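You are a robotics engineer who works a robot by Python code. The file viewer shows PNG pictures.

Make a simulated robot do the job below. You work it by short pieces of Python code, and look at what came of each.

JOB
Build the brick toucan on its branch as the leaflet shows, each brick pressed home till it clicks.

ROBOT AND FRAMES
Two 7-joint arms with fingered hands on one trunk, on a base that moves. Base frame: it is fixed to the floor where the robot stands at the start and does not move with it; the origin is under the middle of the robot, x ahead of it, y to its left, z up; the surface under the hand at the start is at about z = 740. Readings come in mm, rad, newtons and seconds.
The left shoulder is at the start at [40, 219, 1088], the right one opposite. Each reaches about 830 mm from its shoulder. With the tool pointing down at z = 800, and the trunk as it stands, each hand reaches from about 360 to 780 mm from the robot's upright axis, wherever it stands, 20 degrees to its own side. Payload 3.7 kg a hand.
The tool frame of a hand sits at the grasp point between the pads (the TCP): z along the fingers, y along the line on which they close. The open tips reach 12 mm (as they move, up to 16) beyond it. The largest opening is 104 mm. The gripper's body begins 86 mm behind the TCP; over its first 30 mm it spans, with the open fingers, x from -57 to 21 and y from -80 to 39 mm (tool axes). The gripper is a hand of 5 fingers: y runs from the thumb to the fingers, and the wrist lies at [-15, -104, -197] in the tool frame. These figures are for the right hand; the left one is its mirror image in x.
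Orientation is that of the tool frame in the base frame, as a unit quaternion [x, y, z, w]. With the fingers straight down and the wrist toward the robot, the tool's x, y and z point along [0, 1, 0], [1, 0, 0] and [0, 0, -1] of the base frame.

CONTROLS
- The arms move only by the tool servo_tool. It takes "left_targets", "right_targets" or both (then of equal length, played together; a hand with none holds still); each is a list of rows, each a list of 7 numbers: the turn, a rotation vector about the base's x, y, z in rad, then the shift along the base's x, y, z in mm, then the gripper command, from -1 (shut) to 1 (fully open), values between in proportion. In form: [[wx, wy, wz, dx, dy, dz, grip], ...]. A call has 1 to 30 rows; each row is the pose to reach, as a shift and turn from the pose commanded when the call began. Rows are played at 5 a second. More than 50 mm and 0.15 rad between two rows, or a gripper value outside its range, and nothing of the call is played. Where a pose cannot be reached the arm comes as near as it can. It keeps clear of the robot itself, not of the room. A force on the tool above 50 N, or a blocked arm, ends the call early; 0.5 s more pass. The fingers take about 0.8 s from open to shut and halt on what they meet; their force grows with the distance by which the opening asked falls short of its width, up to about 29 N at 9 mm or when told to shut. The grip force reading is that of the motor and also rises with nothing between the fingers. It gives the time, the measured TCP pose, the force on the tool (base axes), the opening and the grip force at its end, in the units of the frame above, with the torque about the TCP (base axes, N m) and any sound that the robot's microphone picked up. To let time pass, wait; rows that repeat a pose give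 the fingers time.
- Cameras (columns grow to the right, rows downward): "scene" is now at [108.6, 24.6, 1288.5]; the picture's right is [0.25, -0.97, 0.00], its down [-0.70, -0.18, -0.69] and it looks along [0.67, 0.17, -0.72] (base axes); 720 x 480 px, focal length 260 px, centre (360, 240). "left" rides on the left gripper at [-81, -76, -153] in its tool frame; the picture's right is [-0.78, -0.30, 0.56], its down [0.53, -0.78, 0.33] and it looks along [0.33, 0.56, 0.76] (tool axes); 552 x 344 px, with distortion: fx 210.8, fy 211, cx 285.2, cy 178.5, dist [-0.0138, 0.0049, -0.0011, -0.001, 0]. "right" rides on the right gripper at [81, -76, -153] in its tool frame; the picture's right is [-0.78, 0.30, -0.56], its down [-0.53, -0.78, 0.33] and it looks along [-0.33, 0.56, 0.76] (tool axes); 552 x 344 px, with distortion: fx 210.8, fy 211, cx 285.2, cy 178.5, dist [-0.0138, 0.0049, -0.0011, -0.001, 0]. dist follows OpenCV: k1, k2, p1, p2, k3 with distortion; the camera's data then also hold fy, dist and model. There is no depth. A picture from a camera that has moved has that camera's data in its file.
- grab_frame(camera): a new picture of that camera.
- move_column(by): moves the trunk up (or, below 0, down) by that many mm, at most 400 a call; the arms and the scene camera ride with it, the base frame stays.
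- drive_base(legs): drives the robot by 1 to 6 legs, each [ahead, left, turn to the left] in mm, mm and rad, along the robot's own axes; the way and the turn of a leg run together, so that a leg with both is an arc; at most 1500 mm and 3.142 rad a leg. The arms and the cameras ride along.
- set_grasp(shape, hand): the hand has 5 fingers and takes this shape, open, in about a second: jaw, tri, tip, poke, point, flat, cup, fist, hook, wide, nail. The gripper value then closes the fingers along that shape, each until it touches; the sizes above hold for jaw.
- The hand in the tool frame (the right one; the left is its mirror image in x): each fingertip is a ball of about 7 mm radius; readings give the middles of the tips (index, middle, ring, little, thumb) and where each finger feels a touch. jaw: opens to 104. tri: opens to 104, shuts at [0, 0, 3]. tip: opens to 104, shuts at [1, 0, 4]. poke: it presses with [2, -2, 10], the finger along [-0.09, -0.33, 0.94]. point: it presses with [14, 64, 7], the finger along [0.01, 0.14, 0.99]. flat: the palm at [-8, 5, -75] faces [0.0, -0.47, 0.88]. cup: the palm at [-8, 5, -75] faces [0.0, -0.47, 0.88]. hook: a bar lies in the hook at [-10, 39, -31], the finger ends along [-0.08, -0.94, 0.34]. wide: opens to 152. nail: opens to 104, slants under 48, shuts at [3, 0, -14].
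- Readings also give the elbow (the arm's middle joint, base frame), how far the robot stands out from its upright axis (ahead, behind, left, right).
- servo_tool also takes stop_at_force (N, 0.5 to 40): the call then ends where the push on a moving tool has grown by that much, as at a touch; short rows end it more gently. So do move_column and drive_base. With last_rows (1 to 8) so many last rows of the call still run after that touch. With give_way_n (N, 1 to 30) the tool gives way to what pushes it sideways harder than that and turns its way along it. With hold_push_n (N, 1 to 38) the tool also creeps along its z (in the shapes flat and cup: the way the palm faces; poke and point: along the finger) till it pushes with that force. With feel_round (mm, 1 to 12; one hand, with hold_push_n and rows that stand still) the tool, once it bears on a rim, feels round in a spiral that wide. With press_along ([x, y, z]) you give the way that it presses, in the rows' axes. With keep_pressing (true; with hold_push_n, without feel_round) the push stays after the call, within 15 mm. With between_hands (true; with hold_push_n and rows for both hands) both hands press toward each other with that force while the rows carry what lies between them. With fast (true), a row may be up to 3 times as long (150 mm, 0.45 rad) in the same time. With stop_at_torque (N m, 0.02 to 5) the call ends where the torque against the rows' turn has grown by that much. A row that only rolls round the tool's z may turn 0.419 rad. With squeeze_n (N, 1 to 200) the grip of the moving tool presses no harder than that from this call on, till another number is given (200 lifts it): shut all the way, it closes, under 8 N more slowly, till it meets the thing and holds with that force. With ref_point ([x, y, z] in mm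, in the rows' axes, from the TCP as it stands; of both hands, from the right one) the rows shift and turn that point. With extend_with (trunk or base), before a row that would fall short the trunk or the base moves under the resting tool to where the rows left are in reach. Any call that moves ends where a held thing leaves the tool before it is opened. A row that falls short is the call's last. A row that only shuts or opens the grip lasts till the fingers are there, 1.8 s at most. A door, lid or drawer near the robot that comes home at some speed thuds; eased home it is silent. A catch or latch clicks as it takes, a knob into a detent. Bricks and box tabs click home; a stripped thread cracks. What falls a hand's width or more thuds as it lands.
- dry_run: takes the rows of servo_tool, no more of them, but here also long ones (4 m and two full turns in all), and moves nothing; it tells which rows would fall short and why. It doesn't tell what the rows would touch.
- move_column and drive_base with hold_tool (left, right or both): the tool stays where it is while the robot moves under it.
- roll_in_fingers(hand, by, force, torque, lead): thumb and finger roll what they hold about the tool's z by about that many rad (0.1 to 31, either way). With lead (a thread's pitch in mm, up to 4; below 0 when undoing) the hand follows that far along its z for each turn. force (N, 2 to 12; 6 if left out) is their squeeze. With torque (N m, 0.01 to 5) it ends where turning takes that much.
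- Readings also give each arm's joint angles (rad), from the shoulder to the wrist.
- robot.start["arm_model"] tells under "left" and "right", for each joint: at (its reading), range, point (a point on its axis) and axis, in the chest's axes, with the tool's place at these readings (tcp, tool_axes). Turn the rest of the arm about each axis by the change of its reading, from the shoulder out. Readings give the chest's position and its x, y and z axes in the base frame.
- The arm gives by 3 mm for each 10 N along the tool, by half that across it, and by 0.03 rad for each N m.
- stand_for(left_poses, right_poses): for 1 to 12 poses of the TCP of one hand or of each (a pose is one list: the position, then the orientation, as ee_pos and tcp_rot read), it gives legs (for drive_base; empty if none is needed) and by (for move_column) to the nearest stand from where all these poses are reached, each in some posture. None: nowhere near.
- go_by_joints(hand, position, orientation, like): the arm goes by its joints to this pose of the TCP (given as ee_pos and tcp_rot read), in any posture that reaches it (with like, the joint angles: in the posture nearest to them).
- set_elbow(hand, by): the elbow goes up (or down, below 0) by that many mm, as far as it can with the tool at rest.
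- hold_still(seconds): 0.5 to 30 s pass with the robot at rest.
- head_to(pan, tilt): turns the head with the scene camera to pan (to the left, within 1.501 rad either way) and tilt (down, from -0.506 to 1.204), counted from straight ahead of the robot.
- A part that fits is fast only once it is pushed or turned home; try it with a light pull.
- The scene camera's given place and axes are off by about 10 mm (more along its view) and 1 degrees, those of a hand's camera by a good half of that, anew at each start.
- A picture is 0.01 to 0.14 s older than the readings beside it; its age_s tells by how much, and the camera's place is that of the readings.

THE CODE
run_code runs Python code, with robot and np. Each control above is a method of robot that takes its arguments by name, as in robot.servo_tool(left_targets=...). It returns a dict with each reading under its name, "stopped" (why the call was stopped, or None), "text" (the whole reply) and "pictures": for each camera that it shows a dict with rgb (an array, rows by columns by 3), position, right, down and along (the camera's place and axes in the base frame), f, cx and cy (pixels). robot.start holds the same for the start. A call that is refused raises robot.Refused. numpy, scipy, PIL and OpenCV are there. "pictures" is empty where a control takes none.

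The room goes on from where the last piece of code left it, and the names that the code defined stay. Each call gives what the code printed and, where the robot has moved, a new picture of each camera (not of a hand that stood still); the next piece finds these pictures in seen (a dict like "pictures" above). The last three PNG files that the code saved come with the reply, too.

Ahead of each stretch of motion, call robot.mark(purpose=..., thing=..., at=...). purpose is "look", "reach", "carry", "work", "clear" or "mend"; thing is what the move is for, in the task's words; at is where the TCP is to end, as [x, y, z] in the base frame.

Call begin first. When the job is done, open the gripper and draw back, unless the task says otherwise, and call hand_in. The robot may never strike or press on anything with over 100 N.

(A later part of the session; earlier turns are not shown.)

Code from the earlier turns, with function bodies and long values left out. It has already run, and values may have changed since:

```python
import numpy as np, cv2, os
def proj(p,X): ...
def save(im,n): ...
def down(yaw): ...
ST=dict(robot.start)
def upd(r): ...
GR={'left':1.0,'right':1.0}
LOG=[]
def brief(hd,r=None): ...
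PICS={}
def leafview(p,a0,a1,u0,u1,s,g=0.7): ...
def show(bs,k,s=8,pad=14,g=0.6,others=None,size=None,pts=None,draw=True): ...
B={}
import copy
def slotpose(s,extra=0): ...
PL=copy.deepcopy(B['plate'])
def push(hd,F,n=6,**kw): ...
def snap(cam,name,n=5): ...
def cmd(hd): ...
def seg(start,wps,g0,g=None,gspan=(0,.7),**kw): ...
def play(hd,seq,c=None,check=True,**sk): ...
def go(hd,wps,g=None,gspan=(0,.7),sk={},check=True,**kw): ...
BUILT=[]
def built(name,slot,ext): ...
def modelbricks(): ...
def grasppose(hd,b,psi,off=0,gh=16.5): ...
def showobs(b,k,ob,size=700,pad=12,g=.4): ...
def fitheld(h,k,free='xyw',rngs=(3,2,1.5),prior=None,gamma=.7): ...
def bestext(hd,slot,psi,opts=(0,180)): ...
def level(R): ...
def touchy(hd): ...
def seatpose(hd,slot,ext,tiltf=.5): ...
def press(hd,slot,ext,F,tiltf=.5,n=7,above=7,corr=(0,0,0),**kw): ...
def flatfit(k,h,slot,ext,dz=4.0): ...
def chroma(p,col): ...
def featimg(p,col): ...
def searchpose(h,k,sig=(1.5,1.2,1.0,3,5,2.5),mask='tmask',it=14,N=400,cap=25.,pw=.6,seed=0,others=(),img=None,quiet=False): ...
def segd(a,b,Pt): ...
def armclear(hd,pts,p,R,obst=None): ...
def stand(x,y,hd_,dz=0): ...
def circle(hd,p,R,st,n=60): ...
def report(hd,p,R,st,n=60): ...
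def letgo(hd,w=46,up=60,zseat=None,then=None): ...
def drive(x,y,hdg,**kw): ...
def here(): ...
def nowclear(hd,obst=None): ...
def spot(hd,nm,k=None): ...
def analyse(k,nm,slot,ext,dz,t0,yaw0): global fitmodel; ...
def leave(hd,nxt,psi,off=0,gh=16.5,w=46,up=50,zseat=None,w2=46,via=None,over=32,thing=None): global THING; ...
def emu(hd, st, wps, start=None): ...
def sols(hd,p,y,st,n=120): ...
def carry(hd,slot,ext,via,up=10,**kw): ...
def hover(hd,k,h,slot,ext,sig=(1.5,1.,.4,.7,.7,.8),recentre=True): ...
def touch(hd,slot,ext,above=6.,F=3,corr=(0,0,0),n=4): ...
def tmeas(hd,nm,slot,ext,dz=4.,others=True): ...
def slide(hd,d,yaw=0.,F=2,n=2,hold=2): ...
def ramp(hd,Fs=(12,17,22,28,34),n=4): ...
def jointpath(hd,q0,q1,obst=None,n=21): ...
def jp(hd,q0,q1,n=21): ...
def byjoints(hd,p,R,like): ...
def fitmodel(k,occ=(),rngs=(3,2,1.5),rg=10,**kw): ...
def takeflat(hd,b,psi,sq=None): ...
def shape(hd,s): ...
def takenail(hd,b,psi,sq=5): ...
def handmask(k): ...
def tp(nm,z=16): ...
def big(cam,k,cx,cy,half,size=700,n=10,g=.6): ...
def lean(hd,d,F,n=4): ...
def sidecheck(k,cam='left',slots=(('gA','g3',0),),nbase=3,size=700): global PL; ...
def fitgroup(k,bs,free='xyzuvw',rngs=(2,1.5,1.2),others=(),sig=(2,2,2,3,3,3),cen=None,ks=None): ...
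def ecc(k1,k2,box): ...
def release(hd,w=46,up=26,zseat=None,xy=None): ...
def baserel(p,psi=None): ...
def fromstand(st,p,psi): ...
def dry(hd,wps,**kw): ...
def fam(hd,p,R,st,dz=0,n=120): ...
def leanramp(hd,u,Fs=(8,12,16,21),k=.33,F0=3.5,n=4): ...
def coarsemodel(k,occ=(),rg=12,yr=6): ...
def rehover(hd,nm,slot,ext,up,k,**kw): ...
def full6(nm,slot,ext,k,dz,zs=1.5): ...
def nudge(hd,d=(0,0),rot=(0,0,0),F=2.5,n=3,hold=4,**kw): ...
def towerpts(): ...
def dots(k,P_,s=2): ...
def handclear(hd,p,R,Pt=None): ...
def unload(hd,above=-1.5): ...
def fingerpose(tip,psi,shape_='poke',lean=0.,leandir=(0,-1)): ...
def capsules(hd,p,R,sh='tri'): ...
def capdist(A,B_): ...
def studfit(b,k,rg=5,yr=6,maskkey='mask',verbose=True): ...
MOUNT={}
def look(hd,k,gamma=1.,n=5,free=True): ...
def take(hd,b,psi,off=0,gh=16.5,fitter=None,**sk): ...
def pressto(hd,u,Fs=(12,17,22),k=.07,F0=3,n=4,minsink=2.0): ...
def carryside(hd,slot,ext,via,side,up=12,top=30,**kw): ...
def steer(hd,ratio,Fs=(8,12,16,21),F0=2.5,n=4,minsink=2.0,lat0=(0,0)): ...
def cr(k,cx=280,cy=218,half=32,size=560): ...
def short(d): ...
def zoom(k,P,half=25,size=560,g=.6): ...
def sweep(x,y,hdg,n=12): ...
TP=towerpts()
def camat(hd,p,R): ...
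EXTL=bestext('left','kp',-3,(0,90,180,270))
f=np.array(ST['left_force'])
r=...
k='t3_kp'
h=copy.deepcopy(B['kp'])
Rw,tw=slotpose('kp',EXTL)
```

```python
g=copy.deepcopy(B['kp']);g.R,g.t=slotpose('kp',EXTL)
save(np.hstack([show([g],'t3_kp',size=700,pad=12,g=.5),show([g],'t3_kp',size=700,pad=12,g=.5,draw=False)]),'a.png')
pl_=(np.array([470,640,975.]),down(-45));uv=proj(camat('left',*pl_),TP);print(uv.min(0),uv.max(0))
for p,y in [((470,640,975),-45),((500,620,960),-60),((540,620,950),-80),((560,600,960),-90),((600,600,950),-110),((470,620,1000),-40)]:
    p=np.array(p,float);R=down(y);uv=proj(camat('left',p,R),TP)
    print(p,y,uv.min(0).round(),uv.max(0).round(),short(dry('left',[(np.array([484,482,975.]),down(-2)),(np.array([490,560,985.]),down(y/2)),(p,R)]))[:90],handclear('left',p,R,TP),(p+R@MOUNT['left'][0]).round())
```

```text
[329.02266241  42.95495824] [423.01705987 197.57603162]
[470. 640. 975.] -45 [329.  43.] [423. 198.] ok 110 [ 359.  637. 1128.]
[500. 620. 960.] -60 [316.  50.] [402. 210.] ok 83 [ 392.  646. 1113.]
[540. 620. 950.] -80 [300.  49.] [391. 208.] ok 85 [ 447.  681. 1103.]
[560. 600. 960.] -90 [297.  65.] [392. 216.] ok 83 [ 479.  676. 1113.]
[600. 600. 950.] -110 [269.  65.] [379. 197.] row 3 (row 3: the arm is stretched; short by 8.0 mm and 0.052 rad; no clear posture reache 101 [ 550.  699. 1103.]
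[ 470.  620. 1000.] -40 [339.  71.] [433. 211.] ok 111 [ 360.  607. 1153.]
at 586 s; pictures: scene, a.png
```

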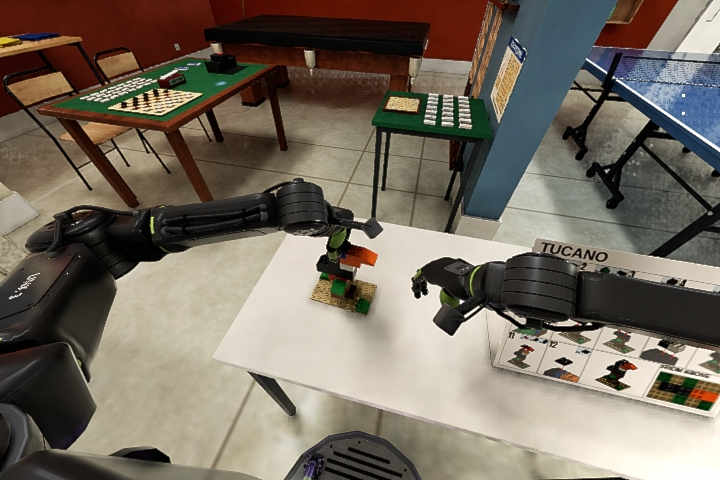

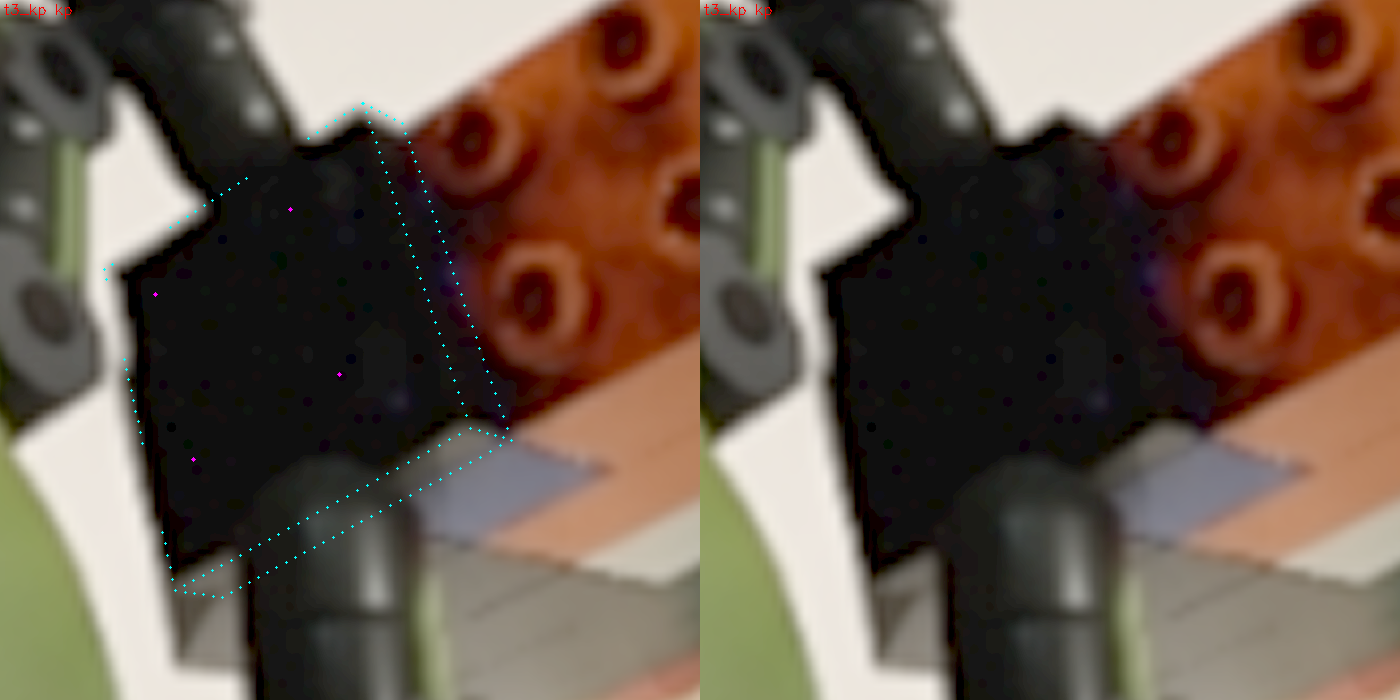

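```python
built('kp','kp',EXTL)
r=letgo('left',52,52,zseat=918.3,then=[(np.array([492,560,978.]),down(-28)),(np.array([500,630,962.]),down(-60))])
snap('right','r_fin',14);snap('left','l_fin',14);snap('scene','s_fin',14)
save(np.hstack([zoom('r_fin',[480,470,850],90,800),zoom('l_fin',[482,484,850],100,800)]),'a.png')
save(np.hstack([zoom('s_fin',[482,474,850],45,800),np.pad(leafview(PICS['leaf4'],175,285,5,90,7.)[:595,:770],((100,105),(15,15),(0,0)))]),'b.png')
```

```text
left t 590.7 p [500.2 629.5 961.1] rpy [ -0.2  -0.2 -60. ] F [-0.3, 0.2, 0.5] T [0.01, -0.02, 0.01] w 52.8 gf 0.1 stopped None
at 591 s; pictures: scene, left, a.png, b.png
```

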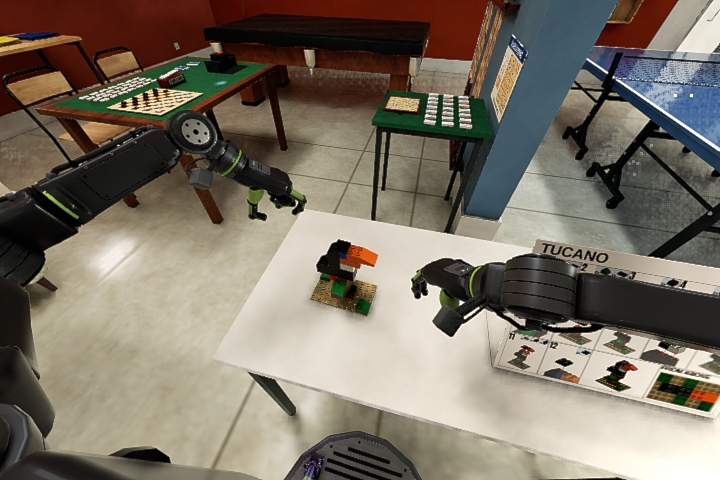

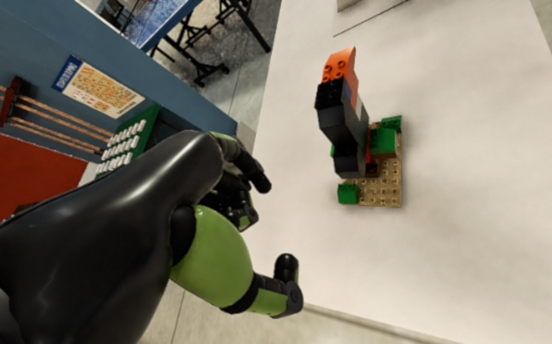

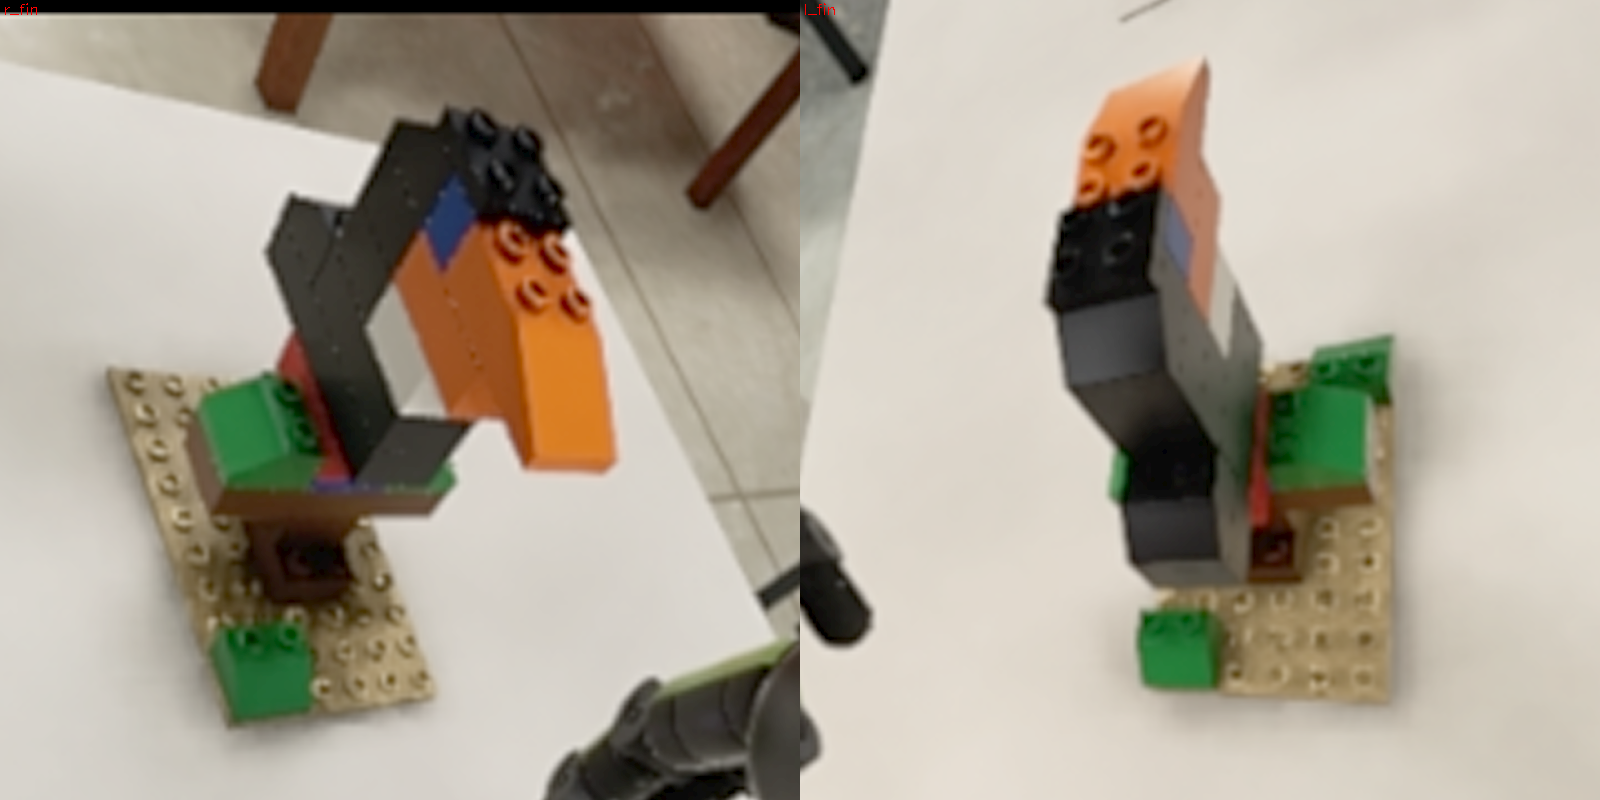

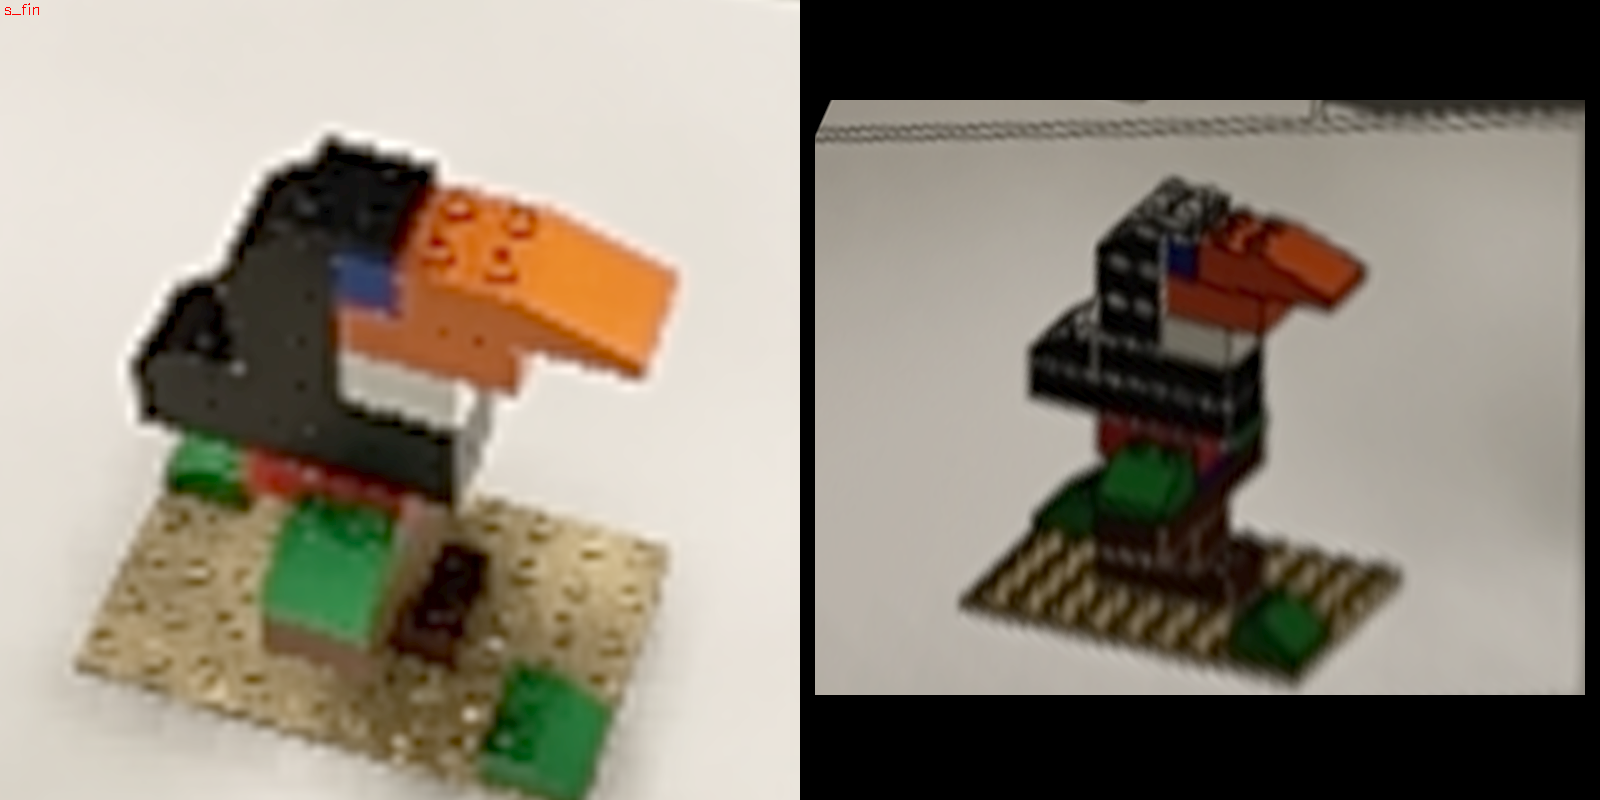

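```python
outs=[];poses_={}
for k in ['r_fin','l_fin']:
    handmask(k);PICS[k]['gamma']=.8;fitmodel(k,[],rg=6);poses_[k]=(PL.R.copy(),PL.t.copy());mb=modelbricks();outs.append(show([PL]+mb,k,size=850,pad=6))
    names=[n for n,_,_ in BUILT]
    for grp in (names[:3],names[3:8],names[8:12],names[12:16],names[16:]):
        mb=modelbricks();bs=[b for b,n in zip(mb,names) if n in grp];ot=[PL]+[b for b,n in zip(mb,names) if n not in grp]
        fitgroup(k,bs,'zuv',others=ot,sig=(2,2,2,3,3,3))
save(np.hstack(outs),'a.png');print(len(BUILT),[n for n in B if n not in [x for x,_,_ in BUILT]])
print([(l.get('clock'),l.get('heard')) for l in LOG if l.get('heard')])
brief('left');brief('right');nowclear('right',towerpts());nowclear('left',towerpts())
```

```text
coarse [-4.0, -1.0, 0.0] model [479.5 483.2 737.9] [-0.77, -0.13, -93.35] n 1735 med 0.14 sd [0.19 0.23 0.3  0.06 0.08 0.09 0.05]
r_fin ['br24', 'gB', 'gD'] {'z': 0.03, 'u': 1.18, 'v': 1.17} sd [0.38 0.47 0.67] n 183
r_fin ['br22', 'br26', 'bluep', 'gA', 'gC'] {'z': 1.43, 'u': 0.71, 'v': -1.0} sd [0.37 0.32 0.26] n 391
r_fin ['red', 'k26', 'k24', 'ksB'] {'z': 0.28, 'u': 0.31, 'v': -0.38} sd [0.17 0.15 0.22] n 291
r_fin ['k22L', 'white', 'or23', 'k22R'] {'z': -0.7, 'u': -0.42, 'v': 1.36} sd [0.47 0.39 0.41] n 197
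r_fin ['blue12', 'ksA', 'beak', 'kp'] {'z': 0.09, 'u': -0.06, 'v': -0.17} sd [0.15 0.16 0.4 ] n 289
coarse [4.0, -1.0, 0.0] model [483.4 482.2 739.9] [-0.04, 0.03, -93.2] n 1823 med 0.12 sd [0.1  0.17 0.29 0.08 0.05 0.07 0.04]
l_fin ['br24', 'gB', 'gD'] {'z': -0.12, 'u': -0.63, 'v': -0.44} sd [0.3  0.34 0.6 ] n 315
l_fin ['br22', 'br26', 'bluep', 'gA', 'gC'] {'z': -0.47, 'u': 0.6, 'v': 0.75} sd [0.78 0.64 0.25] n 270
l_fin ['red', 'k26', 'k24', 'ksB'] {'z': -0.56, 'u': 0.32, 'v': 0.18} sd [0.66 0.37 0.24] n 329
l_fin ['k22L', 'white', 'or23', 'k22R'] {'z': -0.17, 'u': 1.44, 'v': 0.67} sd [0.43 0.79 0.39] n 212
l_fin ['blue12', 'ksA', 'beak', 'kp'] {'z': -0.12, 'u': -0.23, 'v': 0.58} sd [0.13 0.16 0.29] n 340
20 ['plate']
[(39.9, 'click'), (62.3, 'click'), (103.2, 'click'), (122.8, 'click'), (149.7, 'click'), (178.5, 'click'), (202.2, 'pop'), (206.9, 'click'), (235.6, 'click'), (244.0, 'click'), (269.1, 'click'), (312.8, 'click'), (337.6, 'click'), (362.6, 'click'), (399.7, 'click'), (423.1, 'click'), (442.8, 'click'), (457.1, 'click'), (515.8, 'click'), (529.2, 'click'), (569.1, 'click'), (585.7, 'click')]
left t 590.7 p [500.2 629.5 961.1] rpy [ -0.2  -0.2 -60. ] F [-0.3, 0.2, 0.5] T [0.01, -0.02, 0.01] w 52.8 gf 0.1 stopped None
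right t 590.7 p [395.1 280.5 915.5] rpy [ 0.4 -0.1 40.1] F [-0.1, 0.7, -0.2] T [-0.01, 0.03, -0.01] w 46.9 gf 0.1 stopped None
elbow [288.0, -94.1, 1132.9] {'up': 490, 'fore': 272, 'wrist': 217, 'hand': 91, 'cam': 248} [ 1.443  0.745 -1.637  2.253 -2.258  1.089 -2.178]
elbow [185.4, 827.3, 1117.1] {'up': 391, 'fore': 277, 'wrist': 223, 'hand': 89, 'cam': 239} [ 1.175  1.129 -1.054  1.599  1.803 -1.208 -0.677]
at 591 s; pictures: a.png
```

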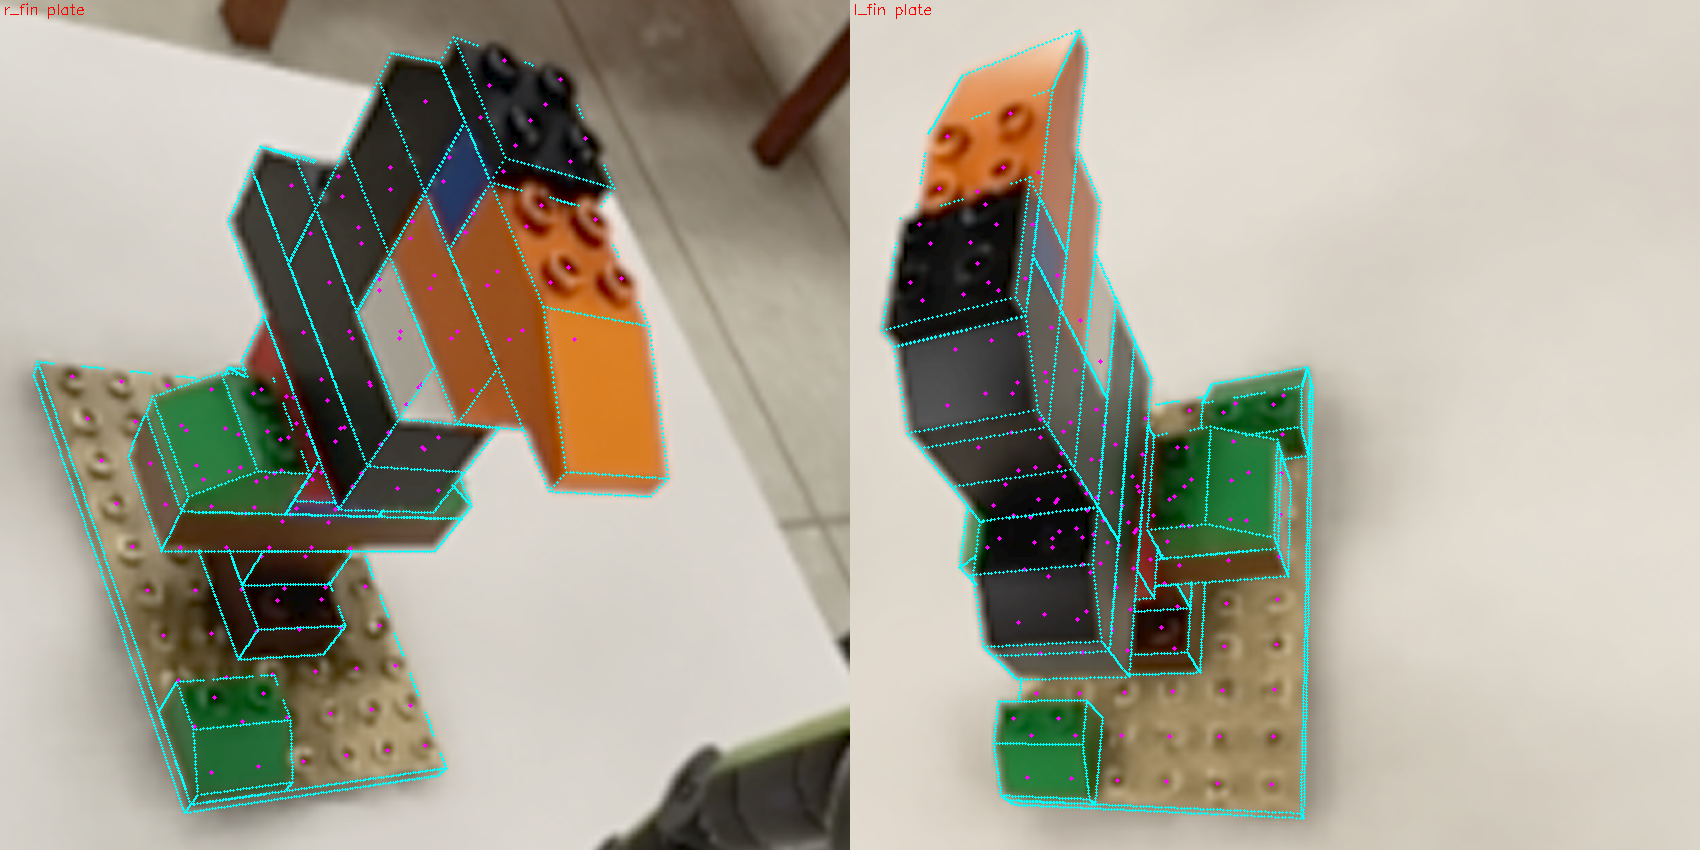

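```python
cl,cr_=cmd('left'),cmd('right');dl=np.array([-35,50,25.]);dr=np.array([-8,-50,18.])
print(handclear('right',cr_[0]+dr,cr_[1]))
fs=[.1,.35,.65,.9,1.]
Lr=[[0,0,0,*map(float,dl*f),float(GR['left']+(1-GR['left'])*f)] for f in fs];Rr=[[0,0,0,*map(float,dr*f),float(GR['right']+(1-GR['right'])*f)] for f in fs]
d=robot.dry_run(left_targets=Lr,right_targets=Rr);print(d['text'].split('\n')[0])
if 'every row' in d['text']:
    robot.mark(purpose='clear',thing='brick toucan',at=(cl[0]+dl).tolist())
    r=upd(robot.servo_tool(left_targets=Lr,right_targets=Rr));GR['left']=GR['right']=1.;brief('left');brief('right');print(r.get('heard'))
    nowclear('right',towerpts());nowclear('left',towerpts());nowclear('right')
```

```text
112
every row is in reach
left t 592.2 p [465.3 679.3 987.3] rpy [ -0.2  -0.2 -60. ] F [-0.5, 0.5, -0.9] T [-0.01, 0.03, 0.0] w 93.5 gf 0.1 stopped None
right t 592.2 p [387.5 230.2 933.3] rpy [ 0.4 -0.2 40.1] F [-0.1, -0.2, 0.2] T [0.0, 0.02, 0.0] w 96.2 gf 0.0 stopped None
None
elbow [245.9, -135.5, 1147.8] {'up': 515, 'fore': 320, 'wrist': 266, 'hand': 144, 'cam': 287} [ 1.484  0.941 -1.62   2.332 -2.154  1.038 -2.304]
elbow [144.1, 845.8, 1135.3] {'up': 416, 'fore': 331, 'wrist': 276, 'hand': 143, 'cam': 300} [ 1.157  1.281 -0.997  1.637  1.908 -1.272 -0.763]
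elbow [245.9, -135.5, 1147.8] {'up': 271, 'fore': 213, 'wrist': 171, 'hand': 111, 'cam': 233} [ 1.484  0.941 -1.62   2.332 -2.154  1.038 -2.304]
at 592 s; pictures: scene, right, left
```

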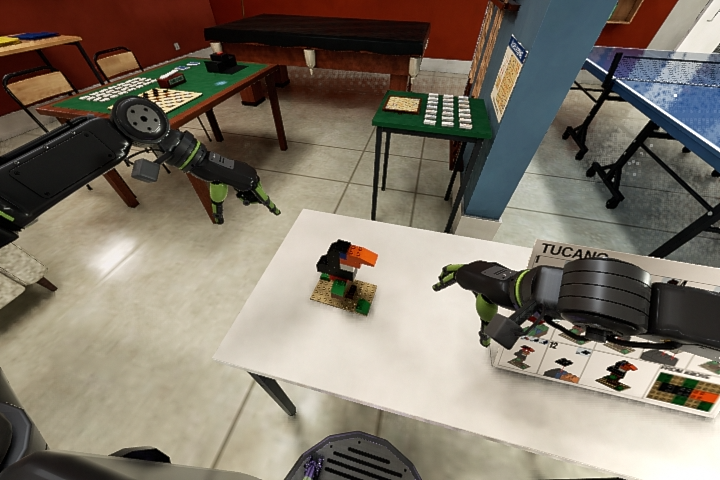

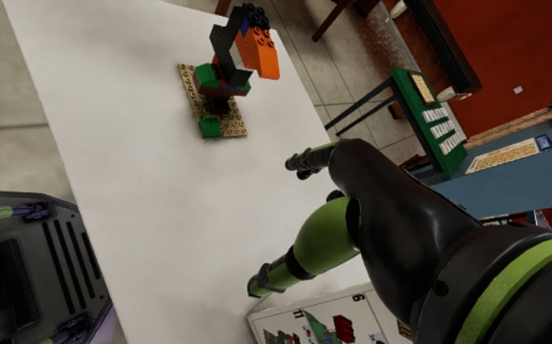

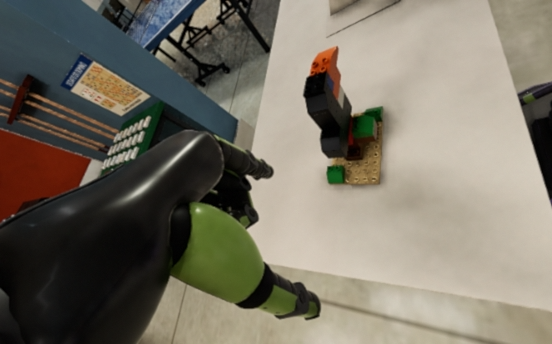

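Request:
hand_in()

```text
Handed in.
```

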